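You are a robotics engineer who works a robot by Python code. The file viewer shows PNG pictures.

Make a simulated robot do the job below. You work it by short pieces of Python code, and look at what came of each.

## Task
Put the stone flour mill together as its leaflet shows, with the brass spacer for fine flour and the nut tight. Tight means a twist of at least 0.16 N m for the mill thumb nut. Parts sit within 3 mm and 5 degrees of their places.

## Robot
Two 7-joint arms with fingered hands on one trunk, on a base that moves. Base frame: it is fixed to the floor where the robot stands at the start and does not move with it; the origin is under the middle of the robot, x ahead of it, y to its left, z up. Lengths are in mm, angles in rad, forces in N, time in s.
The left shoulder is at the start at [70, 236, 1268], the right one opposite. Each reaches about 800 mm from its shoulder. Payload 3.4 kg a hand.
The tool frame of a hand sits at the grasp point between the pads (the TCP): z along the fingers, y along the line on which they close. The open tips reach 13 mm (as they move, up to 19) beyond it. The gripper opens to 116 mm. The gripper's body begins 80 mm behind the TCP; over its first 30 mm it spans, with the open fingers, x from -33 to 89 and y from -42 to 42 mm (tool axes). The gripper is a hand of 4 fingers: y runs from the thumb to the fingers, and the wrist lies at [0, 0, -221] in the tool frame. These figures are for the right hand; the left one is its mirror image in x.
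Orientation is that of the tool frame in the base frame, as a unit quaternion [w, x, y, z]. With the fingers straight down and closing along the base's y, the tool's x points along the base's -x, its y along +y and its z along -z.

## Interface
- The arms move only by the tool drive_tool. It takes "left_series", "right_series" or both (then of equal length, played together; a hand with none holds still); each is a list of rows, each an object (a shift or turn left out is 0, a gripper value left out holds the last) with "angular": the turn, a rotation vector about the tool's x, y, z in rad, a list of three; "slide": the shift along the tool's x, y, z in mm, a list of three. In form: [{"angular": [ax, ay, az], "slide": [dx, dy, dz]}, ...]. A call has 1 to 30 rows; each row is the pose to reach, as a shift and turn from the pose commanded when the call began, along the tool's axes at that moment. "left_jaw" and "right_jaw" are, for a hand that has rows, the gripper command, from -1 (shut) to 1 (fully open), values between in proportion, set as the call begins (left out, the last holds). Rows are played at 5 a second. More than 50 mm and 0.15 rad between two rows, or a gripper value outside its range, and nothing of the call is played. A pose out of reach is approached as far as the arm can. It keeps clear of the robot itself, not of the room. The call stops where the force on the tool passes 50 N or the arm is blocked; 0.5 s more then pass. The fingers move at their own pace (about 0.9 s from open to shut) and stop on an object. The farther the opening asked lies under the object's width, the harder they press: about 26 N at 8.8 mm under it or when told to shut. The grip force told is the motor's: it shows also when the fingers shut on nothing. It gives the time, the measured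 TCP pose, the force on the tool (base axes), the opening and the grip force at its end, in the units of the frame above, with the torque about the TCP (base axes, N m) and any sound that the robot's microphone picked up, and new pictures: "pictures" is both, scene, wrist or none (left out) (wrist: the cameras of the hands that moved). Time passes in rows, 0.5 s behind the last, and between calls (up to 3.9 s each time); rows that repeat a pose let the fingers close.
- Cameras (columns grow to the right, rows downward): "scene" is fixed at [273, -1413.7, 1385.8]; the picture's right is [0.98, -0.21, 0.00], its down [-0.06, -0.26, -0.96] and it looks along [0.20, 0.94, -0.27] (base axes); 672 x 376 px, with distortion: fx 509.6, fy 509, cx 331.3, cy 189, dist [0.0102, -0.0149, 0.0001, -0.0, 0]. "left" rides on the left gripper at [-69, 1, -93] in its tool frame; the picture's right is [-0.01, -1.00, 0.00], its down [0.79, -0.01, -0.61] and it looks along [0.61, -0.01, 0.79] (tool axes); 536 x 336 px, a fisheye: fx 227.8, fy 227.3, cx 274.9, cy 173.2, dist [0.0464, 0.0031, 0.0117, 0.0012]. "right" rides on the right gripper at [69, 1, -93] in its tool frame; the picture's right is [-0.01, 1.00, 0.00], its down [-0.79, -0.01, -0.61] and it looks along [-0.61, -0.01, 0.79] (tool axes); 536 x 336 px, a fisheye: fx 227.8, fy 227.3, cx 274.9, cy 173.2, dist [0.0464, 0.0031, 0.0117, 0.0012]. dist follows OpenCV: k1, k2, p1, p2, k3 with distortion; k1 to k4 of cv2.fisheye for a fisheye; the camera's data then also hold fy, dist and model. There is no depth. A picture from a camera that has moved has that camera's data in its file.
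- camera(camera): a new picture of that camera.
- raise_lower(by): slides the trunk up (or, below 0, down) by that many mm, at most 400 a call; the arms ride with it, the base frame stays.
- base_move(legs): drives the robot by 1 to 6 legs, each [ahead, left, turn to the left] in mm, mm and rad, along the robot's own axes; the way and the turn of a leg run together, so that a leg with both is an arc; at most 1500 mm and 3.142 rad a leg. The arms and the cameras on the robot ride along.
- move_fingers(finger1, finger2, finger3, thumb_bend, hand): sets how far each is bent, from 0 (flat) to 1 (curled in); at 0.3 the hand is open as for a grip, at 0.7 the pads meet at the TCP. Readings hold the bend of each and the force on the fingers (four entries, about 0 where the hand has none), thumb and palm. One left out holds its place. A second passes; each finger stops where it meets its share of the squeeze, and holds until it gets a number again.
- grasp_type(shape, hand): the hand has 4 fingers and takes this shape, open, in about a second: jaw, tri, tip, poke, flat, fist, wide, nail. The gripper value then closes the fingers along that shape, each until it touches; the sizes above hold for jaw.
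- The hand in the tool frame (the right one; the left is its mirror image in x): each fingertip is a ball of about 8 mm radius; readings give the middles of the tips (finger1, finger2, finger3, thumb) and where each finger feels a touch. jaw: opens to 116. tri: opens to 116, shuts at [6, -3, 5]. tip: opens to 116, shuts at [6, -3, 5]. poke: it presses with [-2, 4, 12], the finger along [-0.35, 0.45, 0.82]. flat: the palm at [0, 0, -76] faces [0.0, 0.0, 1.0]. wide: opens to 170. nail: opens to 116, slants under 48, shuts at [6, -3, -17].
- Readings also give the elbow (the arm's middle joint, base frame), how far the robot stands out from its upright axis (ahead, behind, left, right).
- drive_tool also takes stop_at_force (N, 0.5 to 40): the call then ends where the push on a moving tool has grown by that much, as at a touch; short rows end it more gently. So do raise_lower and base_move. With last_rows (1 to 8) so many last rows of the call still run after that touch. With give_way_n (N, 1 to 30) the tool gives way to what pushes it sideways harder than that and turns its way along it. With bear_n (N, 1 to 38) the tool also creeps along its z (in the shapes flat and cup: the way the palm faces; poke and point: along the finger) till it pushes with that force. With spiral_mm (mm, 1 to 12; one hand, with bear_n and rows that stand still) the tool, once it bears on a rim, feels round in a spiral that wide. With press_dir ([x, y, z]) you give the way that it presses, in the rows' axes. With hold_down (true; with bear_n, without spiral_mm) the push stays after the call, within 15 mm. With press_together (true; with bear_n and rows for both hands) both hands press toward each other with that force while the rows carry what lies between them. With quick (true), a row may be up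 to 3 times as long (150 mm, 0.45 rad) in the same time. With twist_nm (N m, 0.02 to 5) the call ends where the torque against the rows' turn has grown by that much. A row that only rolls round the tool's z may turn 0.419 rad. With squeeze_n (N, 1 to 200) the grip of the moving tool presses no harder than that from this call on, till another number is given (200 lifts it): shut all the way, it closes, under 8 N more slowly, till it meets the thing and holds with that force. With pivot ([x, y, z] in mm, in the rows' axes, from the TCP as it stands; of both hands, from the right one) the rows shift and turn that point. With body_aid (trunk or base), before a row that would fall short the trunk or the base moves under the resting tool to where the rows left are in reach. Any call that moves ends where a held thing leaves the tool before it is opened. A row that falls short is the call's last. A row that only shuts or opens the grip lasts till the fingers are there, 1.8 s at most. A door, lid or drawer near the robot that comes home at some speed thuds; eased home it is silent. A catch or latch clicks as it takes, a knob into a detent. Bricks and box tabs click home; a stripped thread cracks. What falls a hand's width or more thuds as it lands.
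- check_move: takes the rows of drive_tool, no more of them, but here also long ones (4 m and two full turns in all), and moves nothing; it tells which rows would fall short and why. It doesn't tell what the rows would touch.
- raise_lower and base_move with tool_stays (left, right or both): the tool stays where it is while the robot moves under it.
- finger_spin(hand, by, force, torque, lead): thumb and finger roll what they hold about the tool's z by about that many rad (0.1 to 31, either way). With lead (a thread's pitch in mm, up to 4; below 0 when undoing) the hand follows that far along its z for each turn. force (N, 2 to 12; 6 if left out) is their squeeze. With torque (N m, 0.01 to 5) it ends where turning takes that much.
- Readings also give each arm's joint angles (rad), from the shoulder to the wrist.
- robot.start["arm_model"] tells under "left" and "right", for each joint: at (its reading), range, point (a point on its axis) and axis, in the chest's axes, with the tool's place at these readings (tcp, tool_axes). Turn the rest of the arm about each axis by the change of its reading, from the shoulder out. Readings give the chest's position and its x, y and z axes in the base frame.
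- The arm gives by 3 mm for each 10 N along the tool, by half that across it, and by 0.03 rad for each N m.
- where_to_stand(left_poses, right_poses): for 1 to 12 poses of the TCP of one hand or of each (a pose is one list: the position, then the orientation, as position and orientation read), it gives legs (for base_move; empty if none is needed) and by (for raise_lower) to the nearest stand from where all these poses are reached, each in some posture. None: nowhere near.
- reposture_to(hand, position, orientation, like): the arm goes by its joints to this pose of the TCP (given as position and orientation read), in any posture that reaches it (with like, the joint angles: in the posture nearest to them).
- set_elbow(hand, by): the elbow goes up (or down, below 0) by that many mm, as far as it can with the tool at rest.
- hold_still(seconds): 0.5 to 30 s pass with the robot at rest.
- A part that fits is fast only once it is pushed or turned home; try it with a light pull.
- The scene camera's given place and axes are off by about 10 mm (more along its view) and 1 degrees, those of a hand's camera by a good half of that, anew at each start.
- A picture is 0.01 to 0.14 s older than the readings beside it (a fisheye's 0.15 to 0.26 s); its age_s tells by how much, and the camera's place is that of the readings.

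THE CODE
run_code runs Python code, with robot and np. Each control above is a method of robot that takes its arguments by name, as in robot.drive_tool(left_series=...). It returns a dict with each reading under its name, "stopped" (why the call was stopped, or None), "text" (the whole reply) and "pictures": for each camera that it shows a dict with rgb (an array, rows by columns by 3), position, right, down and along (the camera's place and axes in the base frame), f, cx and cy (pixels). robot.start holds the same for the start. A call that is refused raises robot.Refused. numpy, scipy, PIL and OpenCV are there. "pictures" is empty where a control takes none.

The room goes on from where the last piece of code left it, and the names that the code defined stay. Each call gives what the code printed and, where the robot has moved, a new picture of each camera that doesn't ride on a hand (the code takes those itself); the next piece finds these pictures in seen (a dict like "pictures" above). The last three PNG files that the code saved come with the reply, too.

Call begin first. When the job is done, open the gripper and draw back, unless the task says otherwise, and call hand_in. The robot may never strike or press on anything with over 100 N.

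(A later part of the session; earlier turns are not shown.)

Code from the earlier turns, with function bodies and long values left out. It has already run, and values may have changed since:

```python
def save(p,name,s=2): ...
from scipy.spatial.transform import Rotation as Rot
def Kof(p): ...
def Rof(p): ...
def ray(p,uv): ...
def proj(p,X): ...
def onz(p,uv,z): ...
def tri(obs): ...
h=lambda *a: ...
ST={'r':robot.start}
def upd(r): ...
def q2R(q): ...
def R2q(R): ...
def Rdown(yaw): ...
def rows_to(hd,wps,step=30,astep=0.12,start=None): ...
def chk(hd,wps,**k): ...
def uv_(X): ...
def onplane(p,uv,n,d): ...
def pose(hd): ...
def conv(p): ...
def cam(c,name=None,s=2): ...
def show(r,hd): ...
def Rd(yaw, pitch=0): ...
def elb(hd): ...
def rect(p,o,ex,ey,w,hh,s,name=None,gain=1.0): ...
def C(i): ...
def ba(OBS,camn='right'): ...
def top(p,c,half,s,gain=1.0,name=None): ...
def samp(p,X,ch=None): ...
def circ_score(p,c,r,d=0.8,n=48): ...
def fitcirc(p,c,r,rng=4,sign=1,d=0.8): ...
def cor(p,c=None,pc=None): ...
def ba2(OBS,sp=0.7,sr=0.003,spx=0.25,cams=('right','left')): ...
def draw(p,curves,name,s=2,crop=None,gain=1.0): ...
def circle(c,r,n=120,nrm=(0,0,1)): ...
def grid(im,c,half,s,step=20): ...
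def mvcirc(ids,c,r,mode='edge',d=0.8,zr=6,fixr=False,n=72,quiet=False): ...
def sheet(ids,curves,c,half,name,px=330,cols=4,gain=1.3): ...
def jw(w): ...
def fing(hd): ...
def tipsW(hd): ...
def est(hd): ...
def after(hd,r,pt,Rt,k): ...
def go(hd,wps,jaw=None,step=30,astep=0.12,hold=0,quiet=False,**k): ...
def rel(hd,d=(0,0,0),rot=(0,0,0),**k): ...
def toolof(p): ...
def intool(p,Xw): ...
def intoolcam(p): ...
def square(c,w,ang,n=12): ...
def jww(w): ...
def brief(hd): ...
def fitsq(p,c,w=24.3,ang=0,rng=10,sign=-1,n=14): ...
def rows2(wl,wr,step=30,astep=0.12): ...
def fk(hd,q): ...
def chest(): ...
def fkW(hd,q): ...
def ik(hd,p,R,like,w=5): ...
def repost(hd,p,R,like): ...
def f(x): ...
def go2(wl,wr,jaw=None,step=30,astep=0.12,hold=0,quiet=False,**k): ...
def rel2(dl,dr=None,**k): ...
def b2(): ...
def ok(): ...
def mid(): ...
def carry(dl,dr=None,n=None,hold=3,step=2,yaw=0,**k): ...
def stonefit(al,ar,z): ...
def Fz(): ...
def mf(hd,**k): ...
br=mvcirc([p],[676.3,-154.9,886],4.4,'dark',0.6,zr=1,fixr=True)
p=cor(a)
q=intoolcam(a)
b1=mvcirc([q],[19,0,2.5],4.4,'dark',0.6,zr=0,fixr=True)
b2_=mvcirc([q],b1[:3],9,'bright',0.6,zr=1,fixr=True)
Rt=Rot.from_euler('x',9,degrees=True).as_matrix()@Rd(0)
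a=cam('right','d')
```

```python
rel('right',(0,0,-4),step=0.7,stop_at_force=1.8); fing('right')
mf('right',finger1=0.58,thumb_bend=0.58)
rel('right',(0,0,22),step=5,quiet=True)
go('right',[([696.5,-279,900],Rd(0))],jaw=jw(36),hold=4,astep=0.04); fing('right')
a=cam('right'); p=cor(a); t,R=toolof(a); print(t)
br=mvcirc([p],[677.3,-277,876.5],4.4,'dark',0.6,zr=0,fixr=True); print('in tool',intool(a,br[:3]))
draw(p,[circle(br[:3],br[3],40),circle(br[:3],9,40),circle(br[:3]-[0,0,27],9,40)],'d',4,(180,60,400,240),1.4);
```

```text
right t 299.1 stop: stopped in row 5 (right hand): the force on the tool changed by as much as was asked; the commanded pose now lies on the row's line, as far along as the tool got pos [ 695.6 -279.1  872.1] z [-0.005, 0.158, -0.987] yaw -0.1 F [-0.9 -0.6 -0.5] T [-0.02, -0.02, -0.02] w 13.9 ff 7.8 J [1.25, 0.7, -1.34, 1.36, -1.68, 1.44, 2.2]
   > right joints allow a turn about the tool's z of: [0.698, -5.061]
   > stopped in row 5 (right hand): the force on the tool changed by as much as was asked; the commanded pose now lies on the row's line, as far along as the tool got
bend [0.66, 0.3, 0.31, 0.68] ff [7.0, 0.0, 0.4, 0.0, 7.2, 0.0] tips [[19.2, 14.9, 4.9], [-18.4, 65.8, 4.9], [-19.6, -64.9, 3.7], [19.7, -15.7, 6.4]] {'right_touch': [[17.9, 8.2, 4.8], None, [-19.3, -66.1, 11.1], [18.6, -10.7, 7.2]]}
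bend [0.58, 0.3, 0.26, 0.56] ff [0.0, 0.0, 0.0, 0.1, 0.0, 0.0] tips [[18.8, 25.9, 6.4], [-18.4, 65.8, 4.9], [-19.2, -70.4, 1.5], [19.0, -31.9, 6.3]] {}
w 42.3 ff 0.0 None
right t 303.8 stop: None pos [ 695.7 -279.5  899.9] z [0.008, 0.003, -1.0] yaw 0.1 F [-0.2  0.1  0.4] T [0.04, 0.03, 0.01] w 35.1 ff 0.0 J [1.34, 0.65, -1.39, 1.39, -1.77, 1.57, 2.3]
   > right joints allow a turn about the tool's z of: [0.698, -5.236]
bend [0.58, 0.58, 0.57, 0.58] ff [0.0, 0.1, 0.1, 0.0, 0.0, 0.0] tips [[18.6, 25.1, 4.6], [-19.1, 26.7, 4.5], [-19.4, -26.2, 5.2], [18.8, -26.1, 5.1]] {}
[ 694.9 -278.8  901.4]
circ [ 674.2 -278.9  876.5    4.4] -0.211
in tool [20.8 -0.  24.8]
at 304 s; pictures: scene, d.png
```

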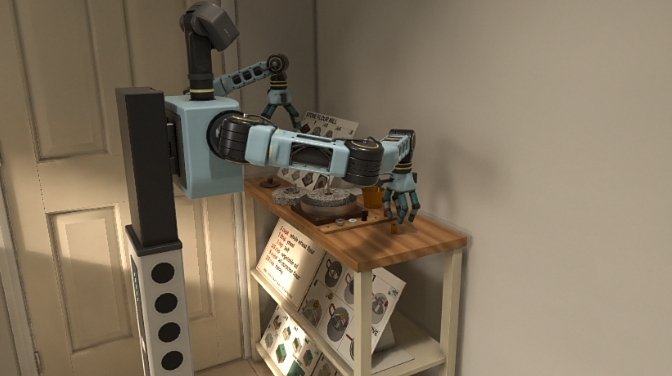

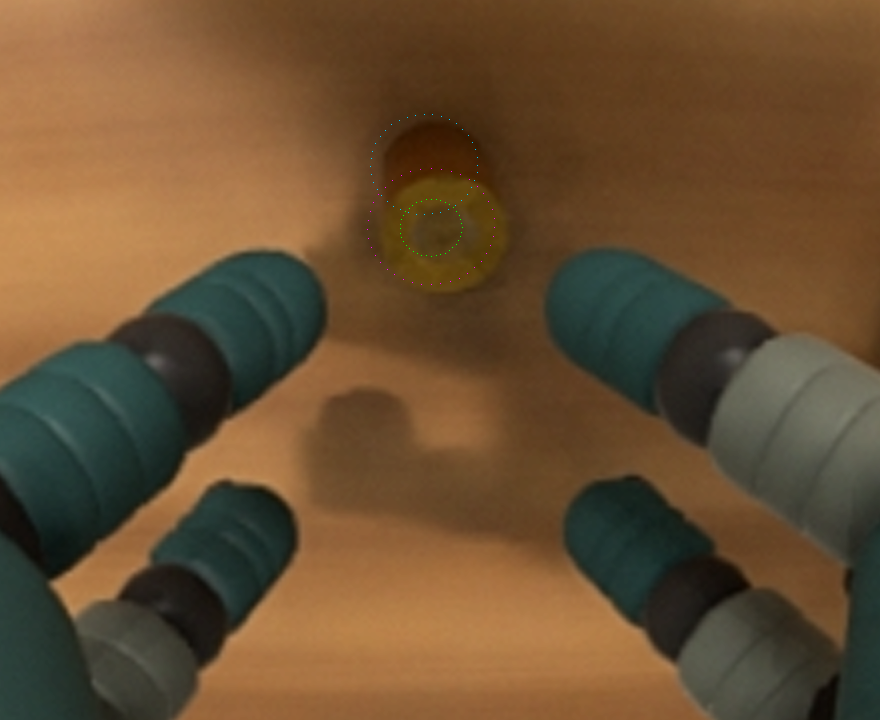

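```python
def px(a,x,y,s,crop): return np.array([(x+0.5)/s-0.5+crop[0],(y+0.5)/s-0.5+crop[1]])
c=onz(cor(a),px(a,444,234,4,(180,60)),876.5); e=intool(a,c); print(e)
rel('right',(-(e[0]-19),e[1],-27),step=4,hold=1,stop_at_force=3)
r=rel('right',(0,0,0),jaw=-1,squeeze_n=7,hold=8); fing('right')
rel('right',(0,0,20),step=4,hold=1); fing('right')
a=cam('right'); q=intoolcam(a)
draw(q,[circle([19,0,3],4.4,40),circle([19,0,3],9,40),circle([19,0,-24],9,40)],'d',5,(200,80,380,220),1.6);
```

```text
[19.8  1.9 24.8]
right t 305.8 stop: None pos [ 695.3 -277.5  871.5] z [0.008, 0.003, -1.0] yaw 0.1 F [0.8 0.5 0.5] T [-0.02, 0.02, 0.02] w 35.1 ff 0.0 J [1.29, 0.64, -1.41, 1.37, -1.79, 1.51, 2.29]
   > right joints allow a turn about the tool's z of: [0.698, -5.236]
right t 308.5 stop: None pos [ 695.3 -277.4  871.3] z [0.008, 0.003, -1.0] yaw 0.1 F [-0.5 -0.   0. ] T [-0.03, -0.04, -0.04] w 8.1 ff 6.5 J [1.29, 0.64, -1.41, 1.37, -1.79, 1.51, 2.29]
   > right joints allow a turn about the tool's z of: [0.698, -5.236]
bend [0.65, 0.71, 0.72, 0.66] ff [6.6, 0.1, 0.0, 0.0, 6.6, 0.1] tips [[19.5, 15.8, 3.2], [-18.7, 7.0, 4.0], [-18.8, -4.3, 3.9], [19.0, -13.3, 3.8]] {'right_touch': [[19.0, 10.2, 4.3], None, None, [18.9, -6.6, 3.9]]}
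right t 310.0 stop: None pos [ 697.5 -277.   892.5] z [0.008, 0.001, -1.0] yaw -0.1 F [ 0.3 -0.4 -0.2] T [0.02, -0.04, 0.02] w 8.1 ff 6.6 J [1.32, 0.64, -1.39, 1.38, -1.78, 1.55, 2.3]
   > right joints allow a turn about the tool's z of: [0.698, -5.236]
bend [0.65, 0.71, 0.72, 0.66] ff [6.6, 0.0, 0.1, 0.1, 6.6, 0.1] tips [[19.5, 15.8, 3.2], [-18.7, 7.0, 4.0], [-18.8, -4.3, 3.9], [19.0, -13.3, 3.8]] {'right_touch': [[19.5, 10.2, 4.6], None, None, [19.1, -6.5, 3.9]]}
at 310 s; pictures: scene, d.png
```

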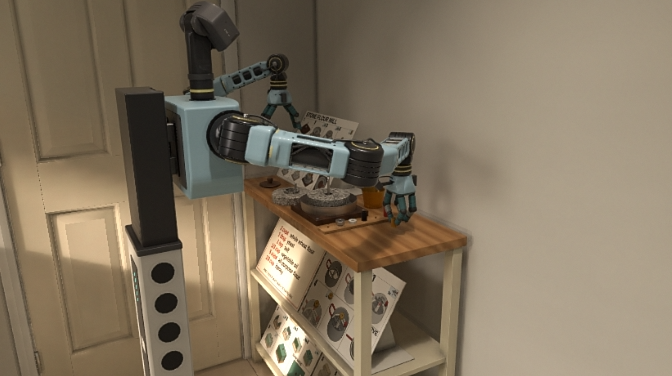

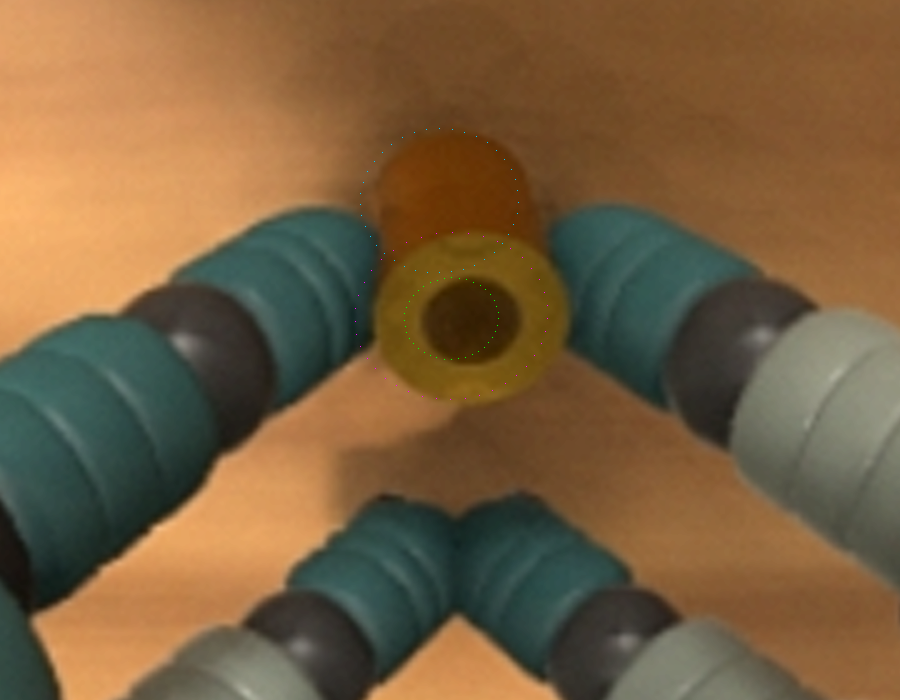

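```python
SP=np.array([600.1,-16.4,974.])
def place_pose(target,off,yaw):
    R=Rd(yaw); return (np.array(target,float)-R@np.array(off,float),R)
go('right',[([696,-270,1030],Rd(30))],step=20,quiet=True)
go('right',[([660,-150,1030],Rd(110))],step=20,quiet=True)
off=[19.2,1.4,23]
go('right',[place_pose(SP+[0,0,30],off,150)],step=15,hold=2); fing('right')
a=cam('right'); p=cor(a); t,R=toolof(a); print(t)
draw(p,[circle(SP,3,30),circle(SP-[0,0,17],4.2,30),circle(t+R@np.array(off),9,40),circle(t+R@np.array([19.3,1.8,-4]),9,40)],'d',5,(190,50,380,220),1.6);
```

```text
right t 318.1 stop: None pos [ 583.3   -8.4 1025.7] z [0.0, 0.0, -1.0] yaw 149.9 F [-0.5  0.6  0.9] T [0.0, 0.0, 0.0] w 8.0 ff 7.3 J [1.59, 0.02, -1.36, 1.38, -1.6, 1.78, 0.32]
   > right joints allow a turn about the tool's z of: [2.618, -3.316]
bend [0.65, 0.71, 0.72, 0.66] ff [7.1, 0.1, 0.0, 0.0, 7.2, 0.0] tips [[19.4, 14.8, 4.2], [-18.7, 7.0, 4.0], [-18.8, -4.3, 3.9], [19.5, -13.8, 5.4]] {'right_touch': [[19.8, 9.2, 3.4], None, None, [17.5, -7.1, 3.3]]}
[ 582.7   -7.7 1028.2]
at 318 s; pictures: scene, d.png
```

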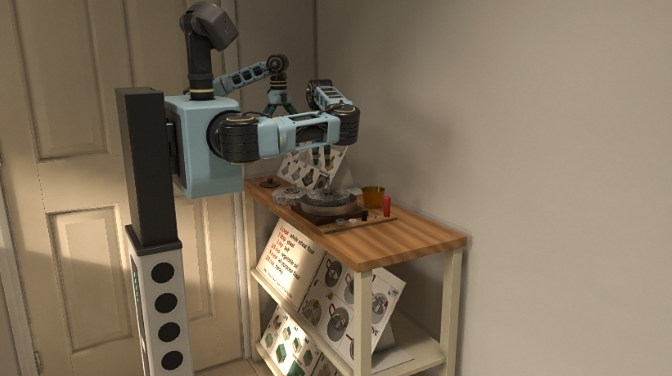

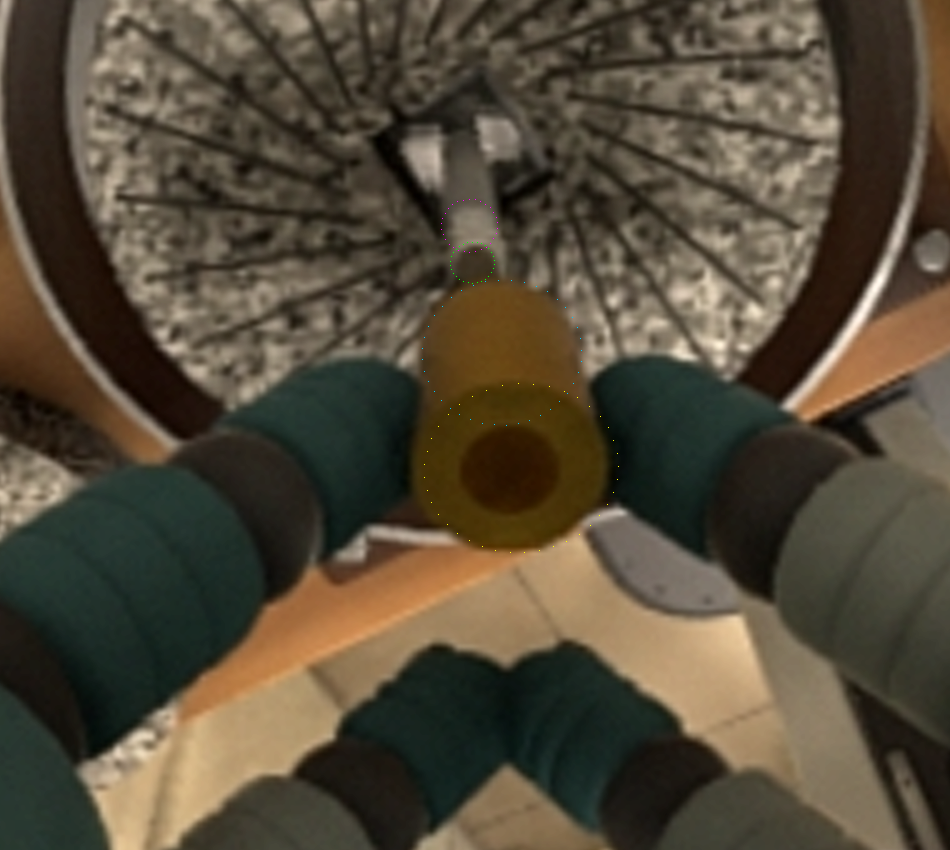

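```python
off=np.array([18.8,1.2,23.])
e=intool(a,SP); print(e)
R=est('right')[1]; d=R@np.array([e[0]-off[0],e[1]-off[1],0]); d[2]=-22
rel('right',d,step=5,hold=1,stop_at_force=2.5)
a=cam('right'); p=cor(a); t,R=toolof(a); print(t,intool(a,SP))
draw(p,[circle(SP,3,30),circle(SP-[0,0,17],4.2,30),circle([600.1,-16.4,909],4,30),circle(t+R@np.array(off),9,40)],'d',5,(190,50,380,220),1.6);
```

```text
[19.3 -1.  54.3]
right t 319.6 stop: None pos [ 585.2   -3.7 1005. ] z [-0.002, 0.001, -1.0] yaw 150.0 F [ 0.4 -1.  -0.7] T [-0.01, 0.0, 0.02] w 8.0 ff 7.0 J [1.56, 0.01, -1.4, 1.37, -1.62, 1.74, 0.3]
   > right joints allow a turn about the tool's z of: [2.793, -3.142]
[ 585.9   -3.3 1004.4] [18.8  4.2 30.4]
at 320 s; pictures: scene, d.png
```

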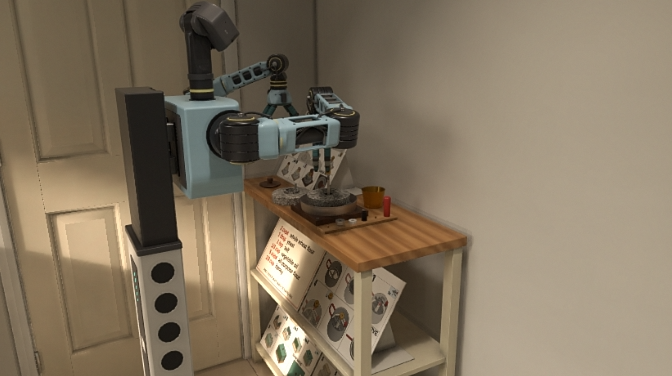

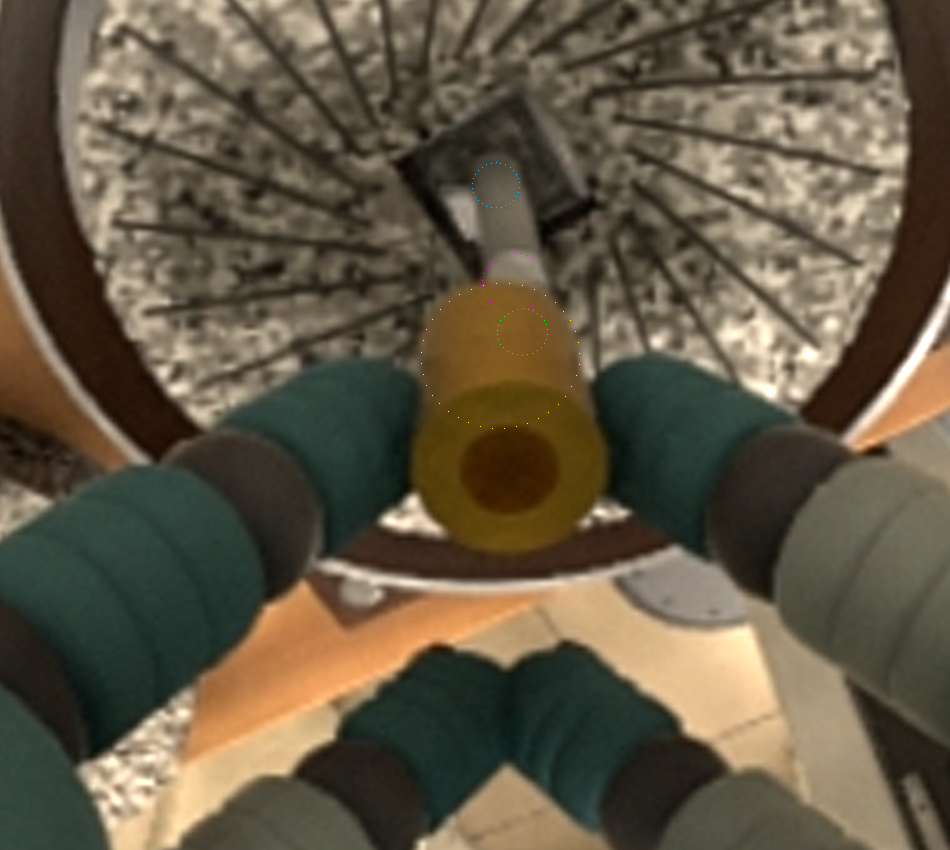

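```python
def shaft_lat(a,zs,r=4.1,c=SP):
    # sideways offset of the vertical shaft (seen from this camera), by its two edges
    p=cor(a); d=np.array([c[0],c[1],0])-p['position']*[1,1,0]; d/=np.linalg.norm(d); s=np.array([-d[1],d[0],0]); best=[]
    for o in np.arange(-5,5.01,0.1):
        P0=np.array([[c[0],c[1],z] for z in zs])+o*s
        g=0
        for sg in(1,-1):
            g+=np.mean(np.abs(np.log(samp(p,P0+sg*(r-0.5)*s).sum(1)+20)-np.log(samp(p,P0+sg*(r+0.5)*s).sum(1)+20)))
        ins=np.stack([np.log(samp(p,P0+k*s).sum(1)+20) for k in(-3,-1.5,0,1.5,3)])
        best.append((g-1.0*np.mean(np.abs(np.diff(ins,axis=1))),o))
    o=max(best)[1]; return o*s
def tmove(hd,dt,**k):
    return rel(hd,est(hd)[1]@np.array(dt,float),**k)
for it in range(3):
    lat=shaft_lat(a,np.arange(925,956,1.5)); e=intool(a,SP+lat); print('lat',lat,'e',e)
    err=(e-off)*[1,1,0]
    if np.linalg.norm(err)<0.9: break
    tmove('right',err*0.7,hold=2,quiet=True); a=cam('right')
p=cor(a); t,R=toolof(a); print(t,intool(a,SP))
draw(p,[circle(SP,3,30),circle(SP-[0,0,17],4.2,30),circle([600.1,-16.4,909],4,30),circle(t+R@np.array(off),9,40)],'d',5,(190,50,380,220),1.6);
```

```text
lat [-0.2 -0.6  0. ] e [18.9  4.8 30.4]
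lat [-0.3 -0.7  0. ] e [20.1  2.3 31.1]
lat [-1.  -2.1  0. ] e [18.7  0.7 29.7]
[ 583.2   -8.6 1003.7] [18.6 -1.6 29.7]
at 321 s; pictures: scene, d.png
```

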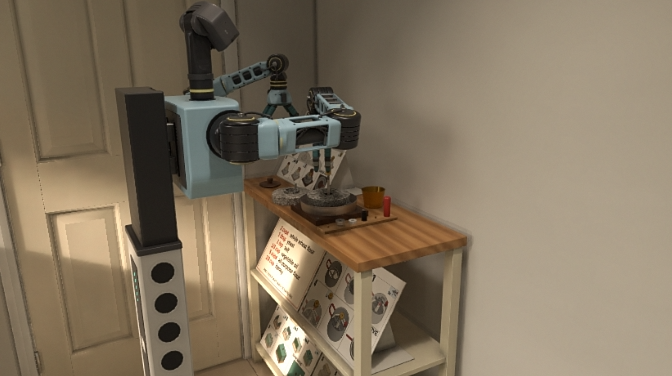

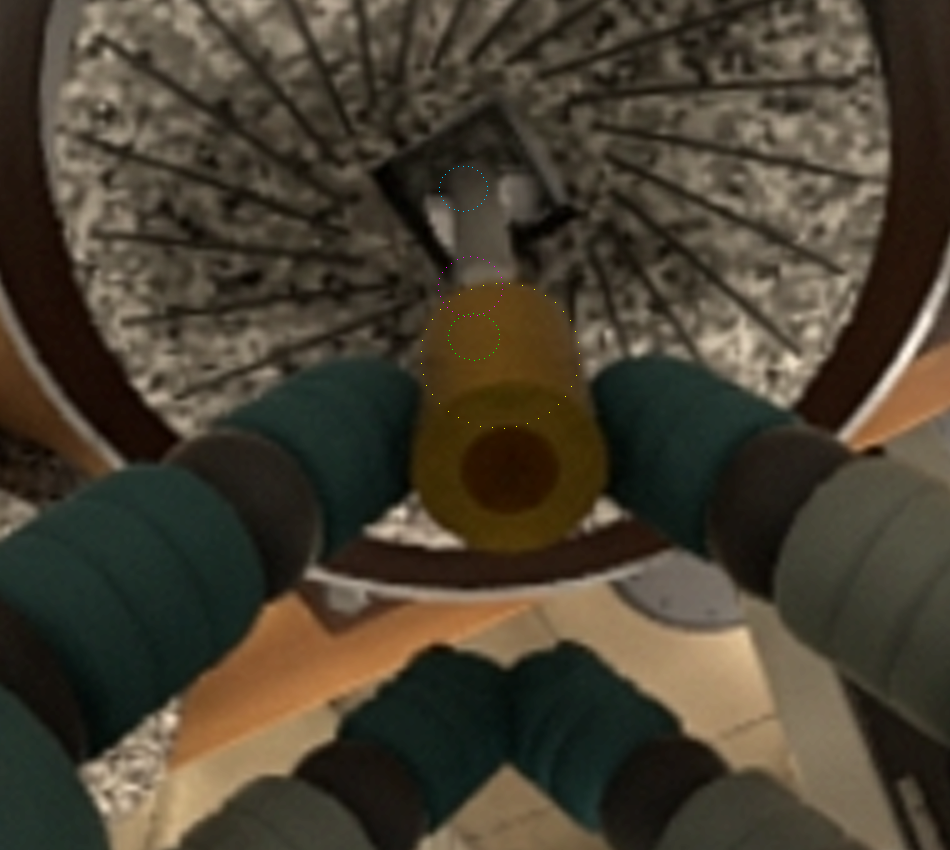

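```python
r=rel('right',(0,0,-24),step=1.2,stop_at_force=2.5); fing('right')
a=cam('right'); p=cor(a); t,R=toolof(a); print(t,intool(a,SP))
draw(p,[circle(SP,3,30),circle([600.1,-16.4,909],4,30),circle(t+R@np.array(off),9,40)],'d',5,(190,50,380,220),1.6);
```

```text
right t 325.5 stop: None pos [583.2  -8.4 980.3] z [-0.001, 0.003, -1.0] yaw 149.9 F [-0.7  0.7 -1.1] T [-0.05, -0.02, 0.02] w 8.0 ff 6.9 J [1.52, 0.04, -1.43, 1.4, -1.65, 1.7, 0.32]
   > right joints allow a turn about the tool's z of: [2.793, -3.316]
bend [0.66, 0.71, 0.72, 0.66] ff [7.0, 0.1, 0.1, 0.0, 7.2, 0.0] tips [[19.4, 14.8, 4.2], [-18.7, 7.0, 4.0], [-18.8, -4.3, 3.9], [19.5, -13.8, 5.4]] {'right_touch': [[18.6, 9.0, 5.0], None, None, [19.0, -8.5, 5.4]]}
[583.1  -7.4 980.6] [19.2 -0.7  6.6]
at 326 s; pictures: scene, d.png
```

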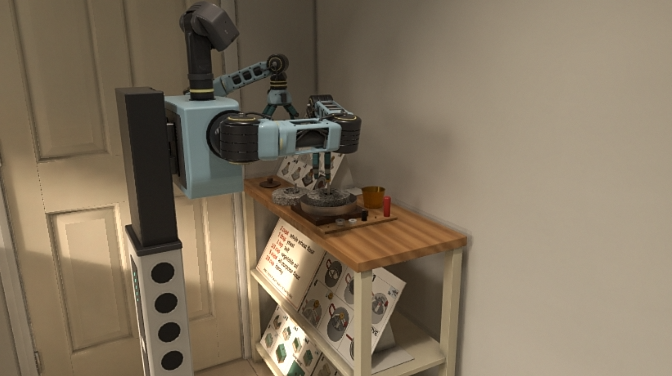

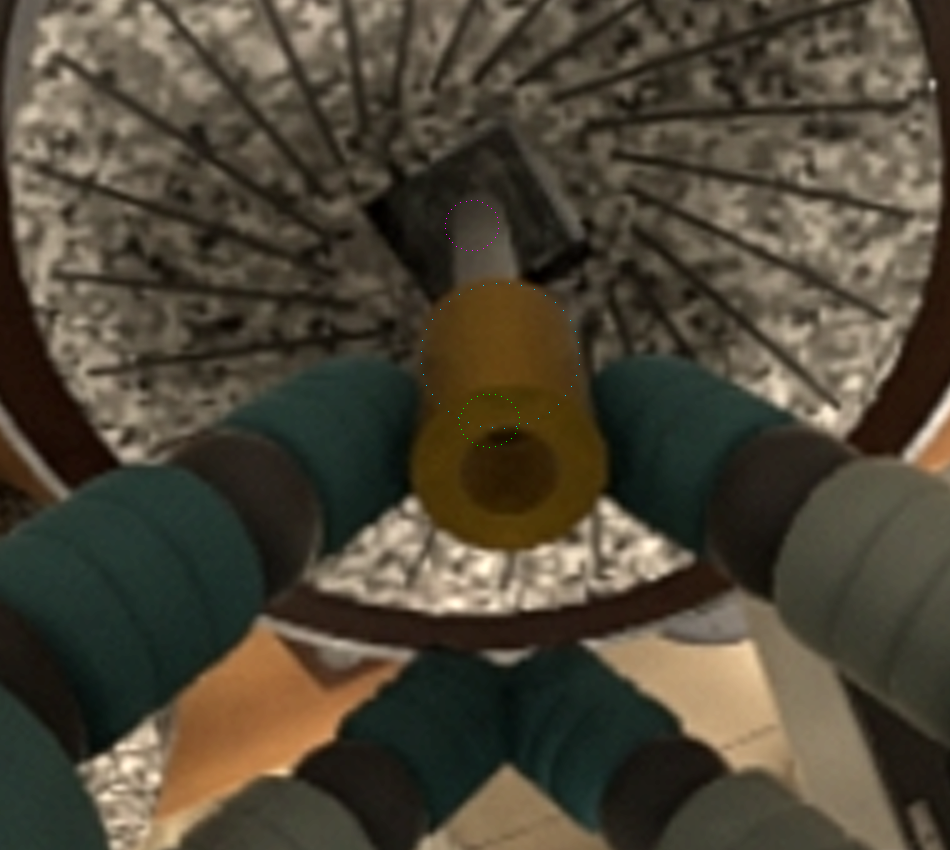

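```python
r=rel('right',(0,0,-40),step=3,stop_at_force=3.5)
if not r['stopped']: r=rel('right',(0,0,-14),step=1,stop_at_force=3)
fing('right')
r=rel('right',(0,0,0),jaw=jw(45),hold=4,quiet=True)
r=rel('right',(0,0,75),step=12,hold=1)
a=cam('right'); p=cor(a); t,R=toolof(a)
draw(p,[circle(SP,3,30),circle([600.1,-16.4,936],9,30)],'d',5,(190,30,380,200),1.3);
```

```text
right t 328.7 stop: None pos [581.9  -8.8 941.9] z [-0.001, 0.003, -1.0] yaw 149.9 F [-1.4  0.3 -0.9] T [0.04, -0.0, -0.02] w 8.1 ff 6.7 J [1.46, 0.04, -1.48, 1.4, -1.7, 1.63, 0.31]
   > right joints allow a turn about the tool's z of: [2.793, -3.316]
right t 332.0 stop: stopped in row 14 (right hand): the force on the tool changed by as much as was asked; the commanded pose now lies on the row's line, as far along as the tool got pos [583.8  -8.6 930.6] z [0.0, 0.0, -1.0] yaw 149.9 F [ 0.3 -0.8 -0.2] T [0.01, -0.01, 0.0] w 8.1 ff 7.2 J [1.44, 0.04, -1.5, 1.4, -1.71, 1.61, 0.31]
   > right joints allow a turn about the tool's z of: [2.793, -3.316]
   > stopped in row 14 (right hand): the force on the tool changed by as much as was asked; the commanded pose now lies on the row's line, as far along as the tool got
bend [0.66, 0.71, 0.72, 0.65] ff [7.7, 0.0, 0.0, 0.0, 7.1, 0.1] tips [[18.9, 14.2, 4.3], [-18.7, 7.0, 4.0], [-18.8, -4.3, 3.9], [19.2, -14.0, 5.0]] {'right_touch': [[18.4, 8.7, 4.1], None, None, [19.0, -9.1, 4.9]]}
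right t 335.8 stop: None pos [ 585.6   -8.2 1005.8] z [-0.001, 0.003, -1.0] yaw 149.9 F [ 1.4  0.  -0.6] T [-0.03, -0.01, 0.03] w 44.7 ff 0.0 J [1.56, 0.03, -1.4, 1.39, -1.61, 1.74, 0.31]
   > right joints allow a turn about the tool's z of: [2.618, -3.316]
at 336 s; pictures: scene, d.png
```

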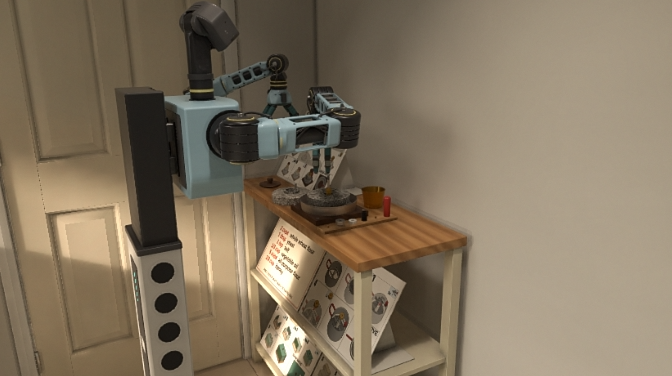

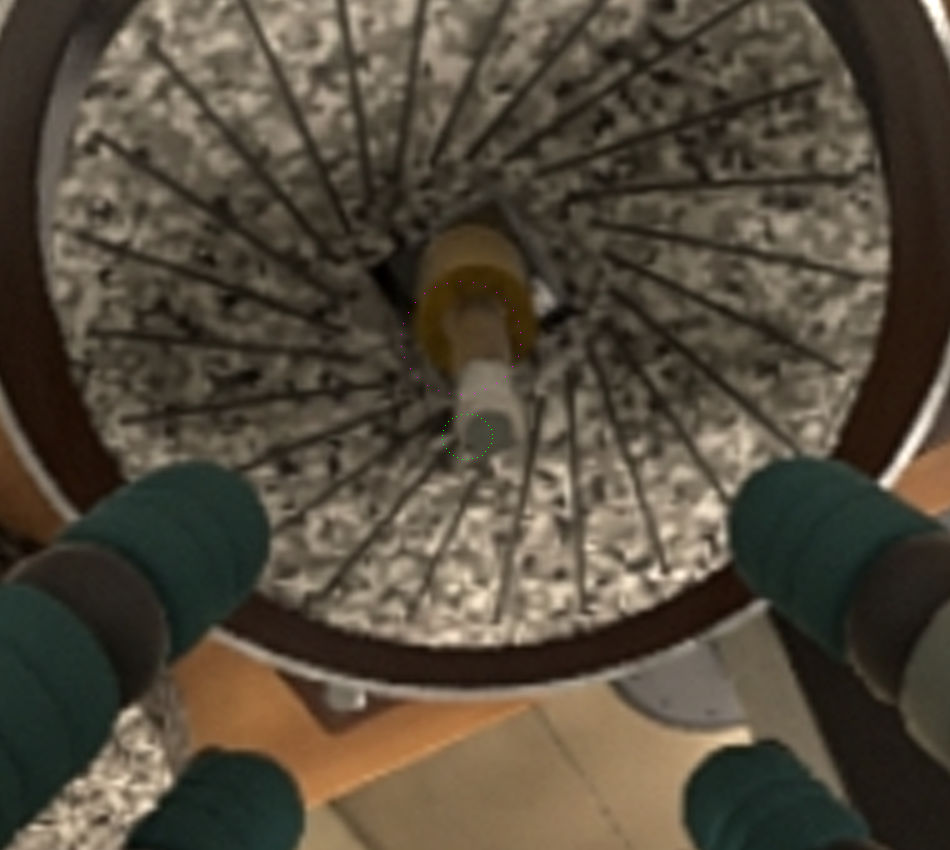

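```python
go('right',[([620,-230,1060],Rd(150))],quiet=True)
V=[]
go('left',[([555,180,990],Rd(90))],hold=2); V.append(cam('left')); print(elb('left'),ST['r']['stands out'])
go('left',[([555,170,960],Rd(170))],hold=2); V.append(cam('left'))
go('left',[([555,170,960],Rd(80)),([560,170,960],Rd(0))],hold=2,astep=0.14); V.append(cam('left'))
go('left',[([560,175,960],Rd(-60))],hold=2); V.append(cam('left')); print(elb('left'),ST['r']['stands out'])
print([v['id'] for v in V])
ps=[cor(v) for v in V]
ru=mvcirc(ps,[548,172,878],70,'chroma',1.5,zr=4)
sheet(ps,[circle(ru[:3],ru[3])],ru[:3],80,'s1',600,2,1.2);
```

```text
left t 339.6 stop: None pos [552.1 178.7 992.3] z [-0.005, 0.004, -1.0] yaw 90.0 F [-1.1  0.2  1. ] T [-0.0, 0.02, 0.02] w 115.5 ff 0.0 J [1.65, 1.19, -1.54, 2.1, -1.49, 1.65, 0.91]
   > left joints allow a turn about the tool's z of: [3.84, -2.094]
[ 341.5  400.2 1189.7] [560.0, 263.0, 545.0, 457.0]
left t 342.6 stop: None pos [558.3 169.4 960.5] z [-0.0, -0.002, -1.0] yaw 169.9 F [ 0.2 -0.3  0.8] T [-0.01, 0.0, -0.02] w 115.5 ff 0.0 J [1.57, 1.17, -1.56, 2.09, -1.57, 1.58, 2.32]
   > left joints allow a turn about the tool's z of: [5.236, -0.698]
left t 347.6 stop: None pos [560.3 171.7 958.5] z [0.004, -0.003, -1.0] yaw 0.1 F [-0.5  0.1 -0.3] T [0.01, 0.02, -0.03] w 115.5 ff 0.1 J [1.52, 1.16, -1.54, 2.08, -1.6, 1.56, -0.65]
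   > left joints allow a turn about the tool's z of: [2.269, -3.665]
left t 350.0 stop: None pos [560.1 173.7 960. ] z [-0.003, -0.0, -1.0] yaw -59.7 F [-0.2  0.1  0.9] T [-0.02, -0.03, -0.01] w 115.5 ff 0.0 J [1.49, 1.17, -1.5, 2.08, -1.6, 1.58, -1.71]
   > left joints allow a turn about the tool's z of: [1.222, -4.712]
[ 346.   394.3 1182.2] [560.0, 263.0, 543.0, 458.0]
[84, 85, 86, 87]
circ [556.3 176.8 878.3  70. ] -0.316
at 350 s; pictures: scene, s1.png
```

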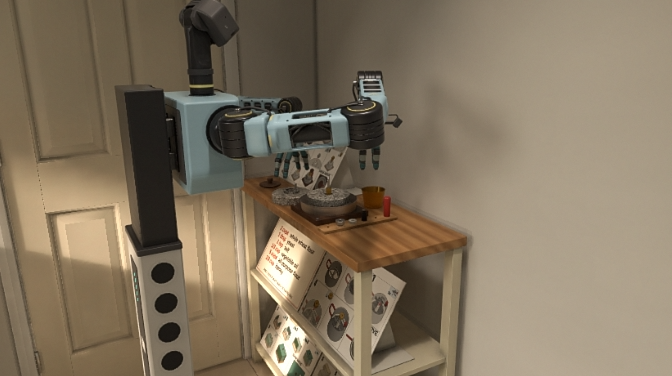

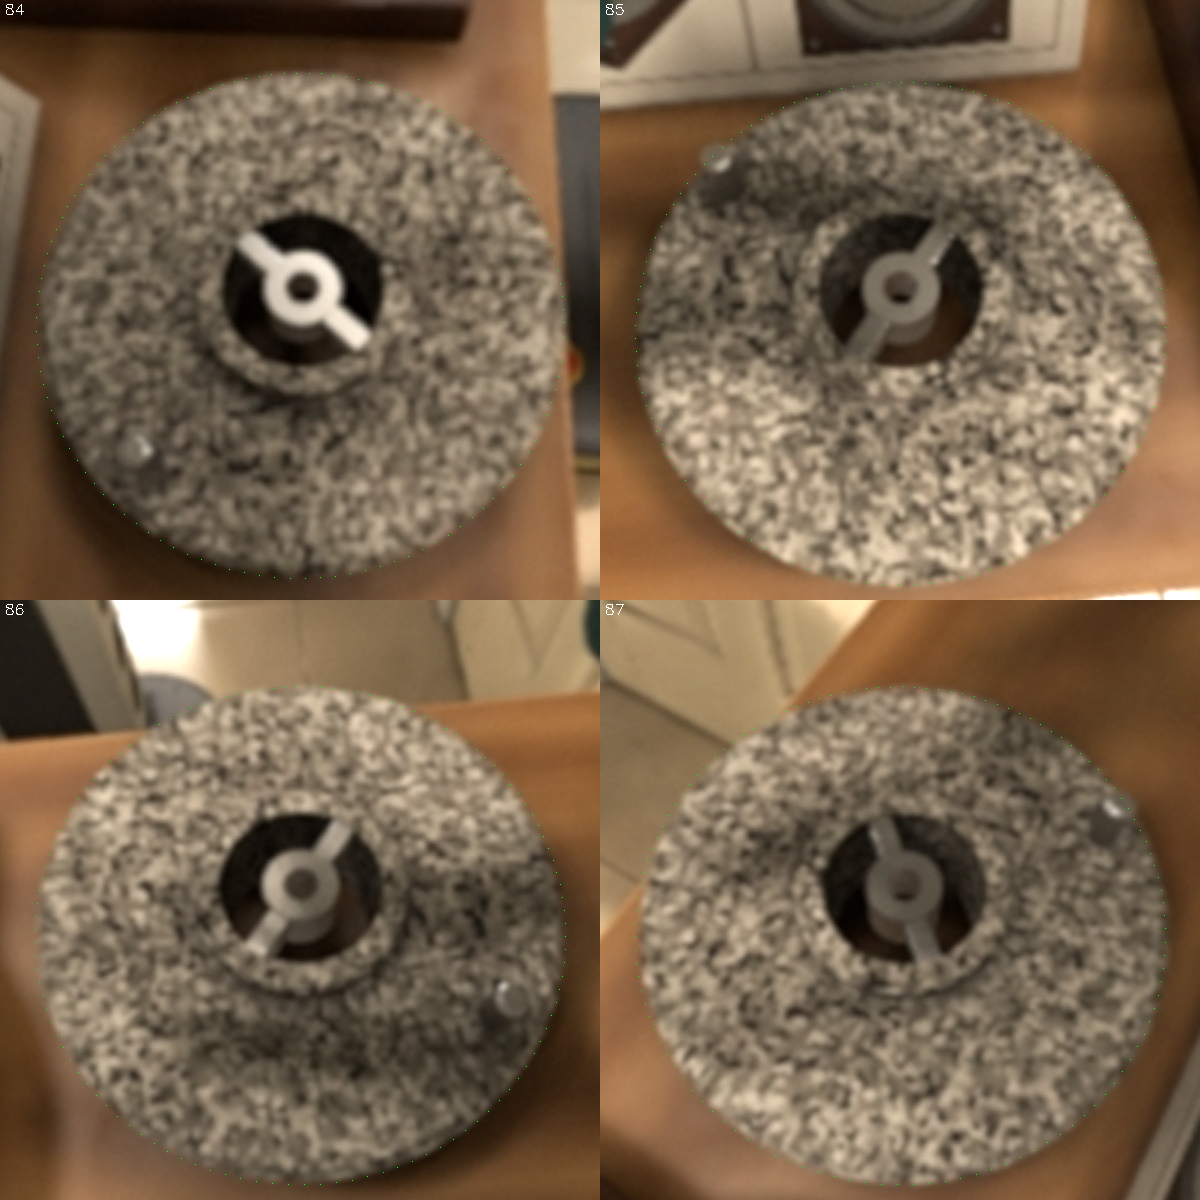

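```python
eye=mvcirc(ps,[556.3,176.8,885],21,'dark',0.8,zr=2)
hub=mvcirc(ps,[556.3,176.8,885],10,'bright',0.8,zr=2)
bore=mvcirc(ps,hub[:3],4.5,'dark',0.7,zr=1)
def sheet_px(p,c,half,pxs,x,y):
    c=np.array(c,float); d=c-p['position']; d/=np.linalg.norm(d); ex=np.cross(d,[0,0,1.]); ex/=np.linalg.norm(ex); ey=np.cross(d,ex)
    s=pxs/(2*half); return proj(p,c+(x/s-half)*ex+(y/s-half)*ey)
pin=tri([(p,sheet_px(p,ru[:3],80,600,*xy)) for p,xy in zip(ps,[(136,452),(117,157),(512,400),(519,206)])]); print(pin,np.linalg.norm(pin[0][:2]-ru[:2]),np.degrees(np.arctan2(*(pin[0][:2]-ru[:2])[::-1])))
cc=ru[:3]
cur=[circle(cc,70,80),circle([cc[0],cc[1],eye[2]],28,50),circle([cc[0],cc[1],ru[2]],28,50),[pin[0]]]
sheet([C(i) for i in(10,12,15,18,59,22)],cur,cc,75,'s1',500,3,1.4);
```

```text
circ [556.2 177.  888.8  20.2] -0.749
circ [556.1 176.8 889.7  10.2] -0.71
circ [556.2 176.9 888.6   3.9] -0.621
(array([593.3, 220.5, 896.4]), [1.3, 0.2, 0.4, 1.5]) 57.286394451514624 49.69322054299274
at 350 s; pictures: s1.png
```

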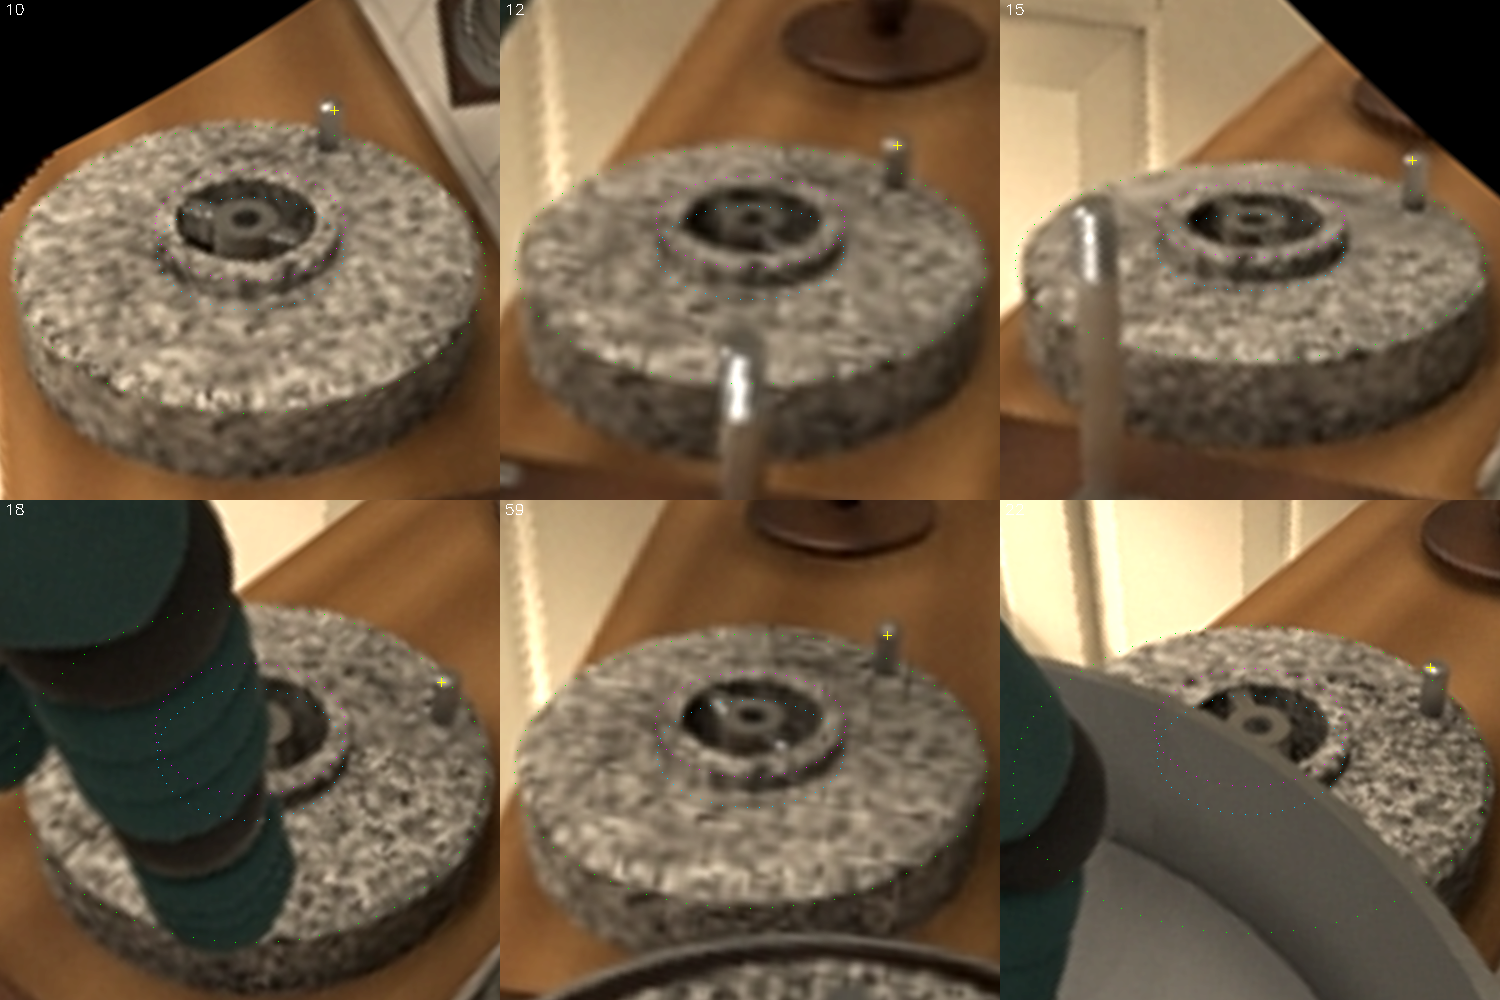

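```python
go('left',[([556.3,177,940],Rd(0))],quiet=True)
r=upd(robot.grasp_type(shape='wide',hand='left'))
go('left',[([556.3,179,910],Rd(0))],jaw=jww(152),hold=4); fing('left')
a=cam('left'); p=cor(a)
draw(p,[circle(ru[:3],70)]+[circle([x[0],x[1],870],8,30) for x in tipsW('left')],'d',2,None,1.2);
```

```text
left t 354.6 stop: None pos [558.4 178.9 910.1] z [0.0, 0.0, -1.0] yaw -0.1 F [ 0.6 -0.5 -0.4] T [0.03, 0.03, -0.03] w 153.2 ff 0.1 J [1.34, 1.17, -1.52, 2.06, -1.73, 1.47, -0.68]
   > left joints allow a turn about the tool's z of: [2.269, -3.665]
bend [0.12, 0.1, 0.1, 0.26] ff [0.1, 0.0, 0.0, 0.0, 0.0, 0.0] tips [[-19.4, 83.5, -5.8], [18.4, 84.3, -6.2], [18.5, -83.7, -5.9], [-19.8, -84.2, -7.1]] {}
at 355 s; pictures: scene, d.png
```

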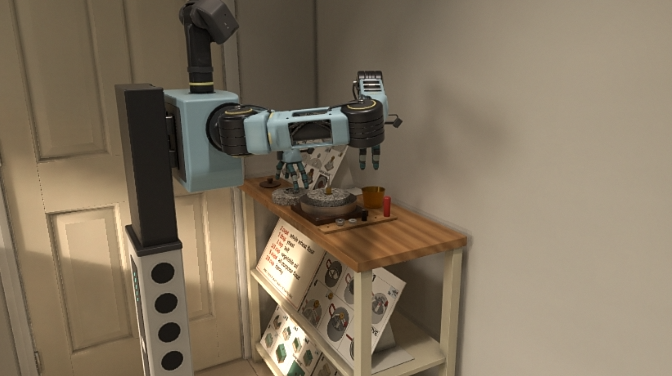

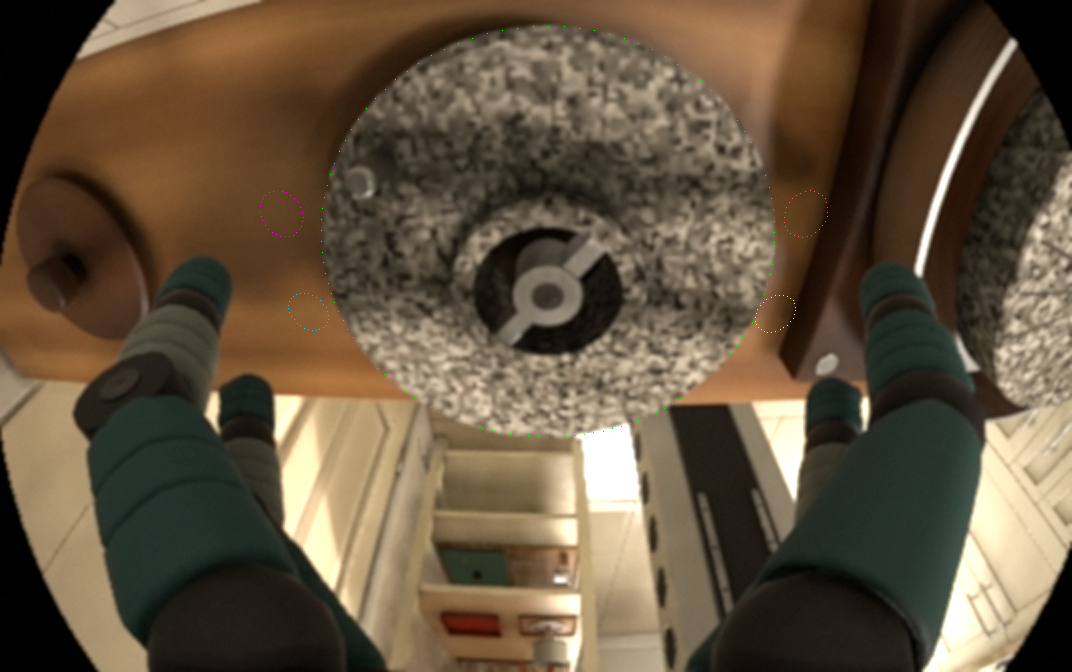

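```python
go('left',[([556.3,178.5,866],Rd(0))],step=6,stop_at_force=5)
r=rel('left',(0,0,0),jaw=jww(136),hold=4,quiet=True); brief('left')
r=go('left',[([557,214,867],Rd(0))],step=3,hold=2); brief('left')
r=rel('left',(0,0,0),jaw=jww(158),hold=4,quiet=True)
r=rel('left',(0,0,70),step=15,hold=2)
a=cam('left'); p=cor(a)
ru2=mvcirc([p],[557,214,878.3],70,'chroma',1.5,zr=0); hub=mvcirc([p],[ru2[0],ru2[1],889],10.2,'bright',0.8,zr=0)
lid=mvcirc([p,C(85),C(86),C(87)],[560,385,855],42,'edge',1.5,zr=3)
draw(p,[circle(ru2[:3],70),circle(lid[:3],lid[3])],'d',2,None,1.2);
r=upd(robot.grasp_type(shape='jaw',hand='left'))
go('left',[([557,260,1030],Rd(90))],jaw=jw(60)); print(elb('left'),ST['r']['stands out'])
go('right',[([570,-100,1030],Rd(90))],jaw=jw(60),squeeze_n=200)
path=[(557,214,1030),(557,214,868),(557,214,1020),(600,-16,1020),(600,-16,930)]
o=rows2([([x,y+82,z],Rd(90)) for x,y,z in path],[([x,y-82,z],Rd(90)) for x,y,z in path],step=1e9,astep=1.5)
print(robot.check_move(left_series=o['left'],right_series=o['right'])['text'])
```

```text
left t 357.0 stop: None pos [556.6 179.6 864.6] z [0.0, 0.0, -1.0] yaw -0.1 F [-0.1  0.   0. ] T [0.03, -0.04, -0.03] w 154.2 ff 0.1 J [1.26, 1.15, -1.57, 2.02, -1.81, 1.38, -0.68]
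   > left joints allow a turn about the tool's z of: [2.269, -3.665]
t 358.8 z 865.5 F [ 0.4 -0.2  4. ] T [0.04, 0.02, 0.05] w 142.3 ff [17.0, 17.7, 16.8, 0.1, 17.2, 0.1] tips [[75.7, -1.2], [73.9, 0.2], [-77.5, -2.7], [-75.8, -3.1]] touch [[66.2, -9.5], [66.3, -9.9], [-68.9, -9.6], [-69.5, -10.5]] None
left t 361.7 stop: None pos [556.6 209.8 869.4] z [-0.001, -0.006, -1.0] yaw -0.1 F [ 0.  -7.4  3.5] T [-0.16, 0.01, 0.07] w 142.8 ff 19.2 J [1.25, 1.24, -1.55, 2.01, -1.78, 1.36, -0.78]
   > left joints allow a turn about the tool's z of: [2.094, -3.665]
t 361.7 z 869.4 F [ 0.  -7.4  3.5] T [-0.16, 0.01, 0.07] w 142.8 ff [15.5, 15.9, 18.5, 0.0, 19.6, 0.0] tips [[73.1, -0.7], [72.5, -0.7], [-77.5, -2.7], [-75.8, -3.1]] touch [[65.7, -8.5], [65.0, -9.1], [-70.0, -8.0], [-70.2, -7.7]] None
left t 366.0 stop: None pos [557.9 214.1 938.1] z [0.002, 0.002, -1.0] yaw -0.1 F [0.4 0.7 0.1] T [0.03, 0.02, -0.03] w 159.2 ff 0.0 J [1.36, 1.28, -1.45, 2.07, -1.67, 1.53, -0.79]
   > left joints allow a turn about the tool's z of: [2.094, -3.665]
circ [555.3 208.9 878.3  71.1] -0.315
circ [554.7 208.8 889.   10.3] -0.793
circ [562.4 397.4 855.9  43.9] -0.551
left t 370.3 stop: None pos [ 557.   259.8 1030.7] z [0.006, -0.001, -1.0] yaw 90.0 F [-0.6  0.1 -0.2] T [-0.01, -0.03, -0.01] w 59.5 ff 0.2 J [1.46, 1.36, -1.26, 2.01, -1.51, 1.76, 0.65]
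   > left joints allow a turn about the tool's z of: [3.491, -2.269]
[ 292.8  415.8 1194.3] [560.0, 263.0, 565.0, 458.0]
right t 372.6 stop: None pos [ 572.5  -99.4 1029.5] z [-0.001, -0.006, -1.0] yaw 90.2 F [-0.1 -0.4  0.1] T [0.01, 0.03, -0.02] w 59.9 ff 0.0 J [1.63, 0.37, -1.47, 1.73, -1.5, 1.69, 1.36]
   > right joints allow a turn about the tool's z of: [1.571, -4.363]
right hand would fall short: row 1, 2, 3 (row 1: joint 2 at its end (1 is at the shoulder); short by 29.0 mm and 0.0 rad; another posture of the arm reaches the last pose; with body_aid the robot looks for a place from which the rows are in reach)
left fingertips at the last pose, as now bent (base frame): [[512.0, 247.0, 924.0], [523.0, 211.0, 925.0], [596.0, 233.0, 924.0], [585.0, 269.0, 925.0]]
right fingertips at the last pose, as now bent (base frame): [[573.0, 53.0, 925.0], [561.0, 89.0, 925.0], [633.0, 112.0, 925.0], [644.0, 75.0, 925.0]]
at 373 s; pictures: scene, d.png
```

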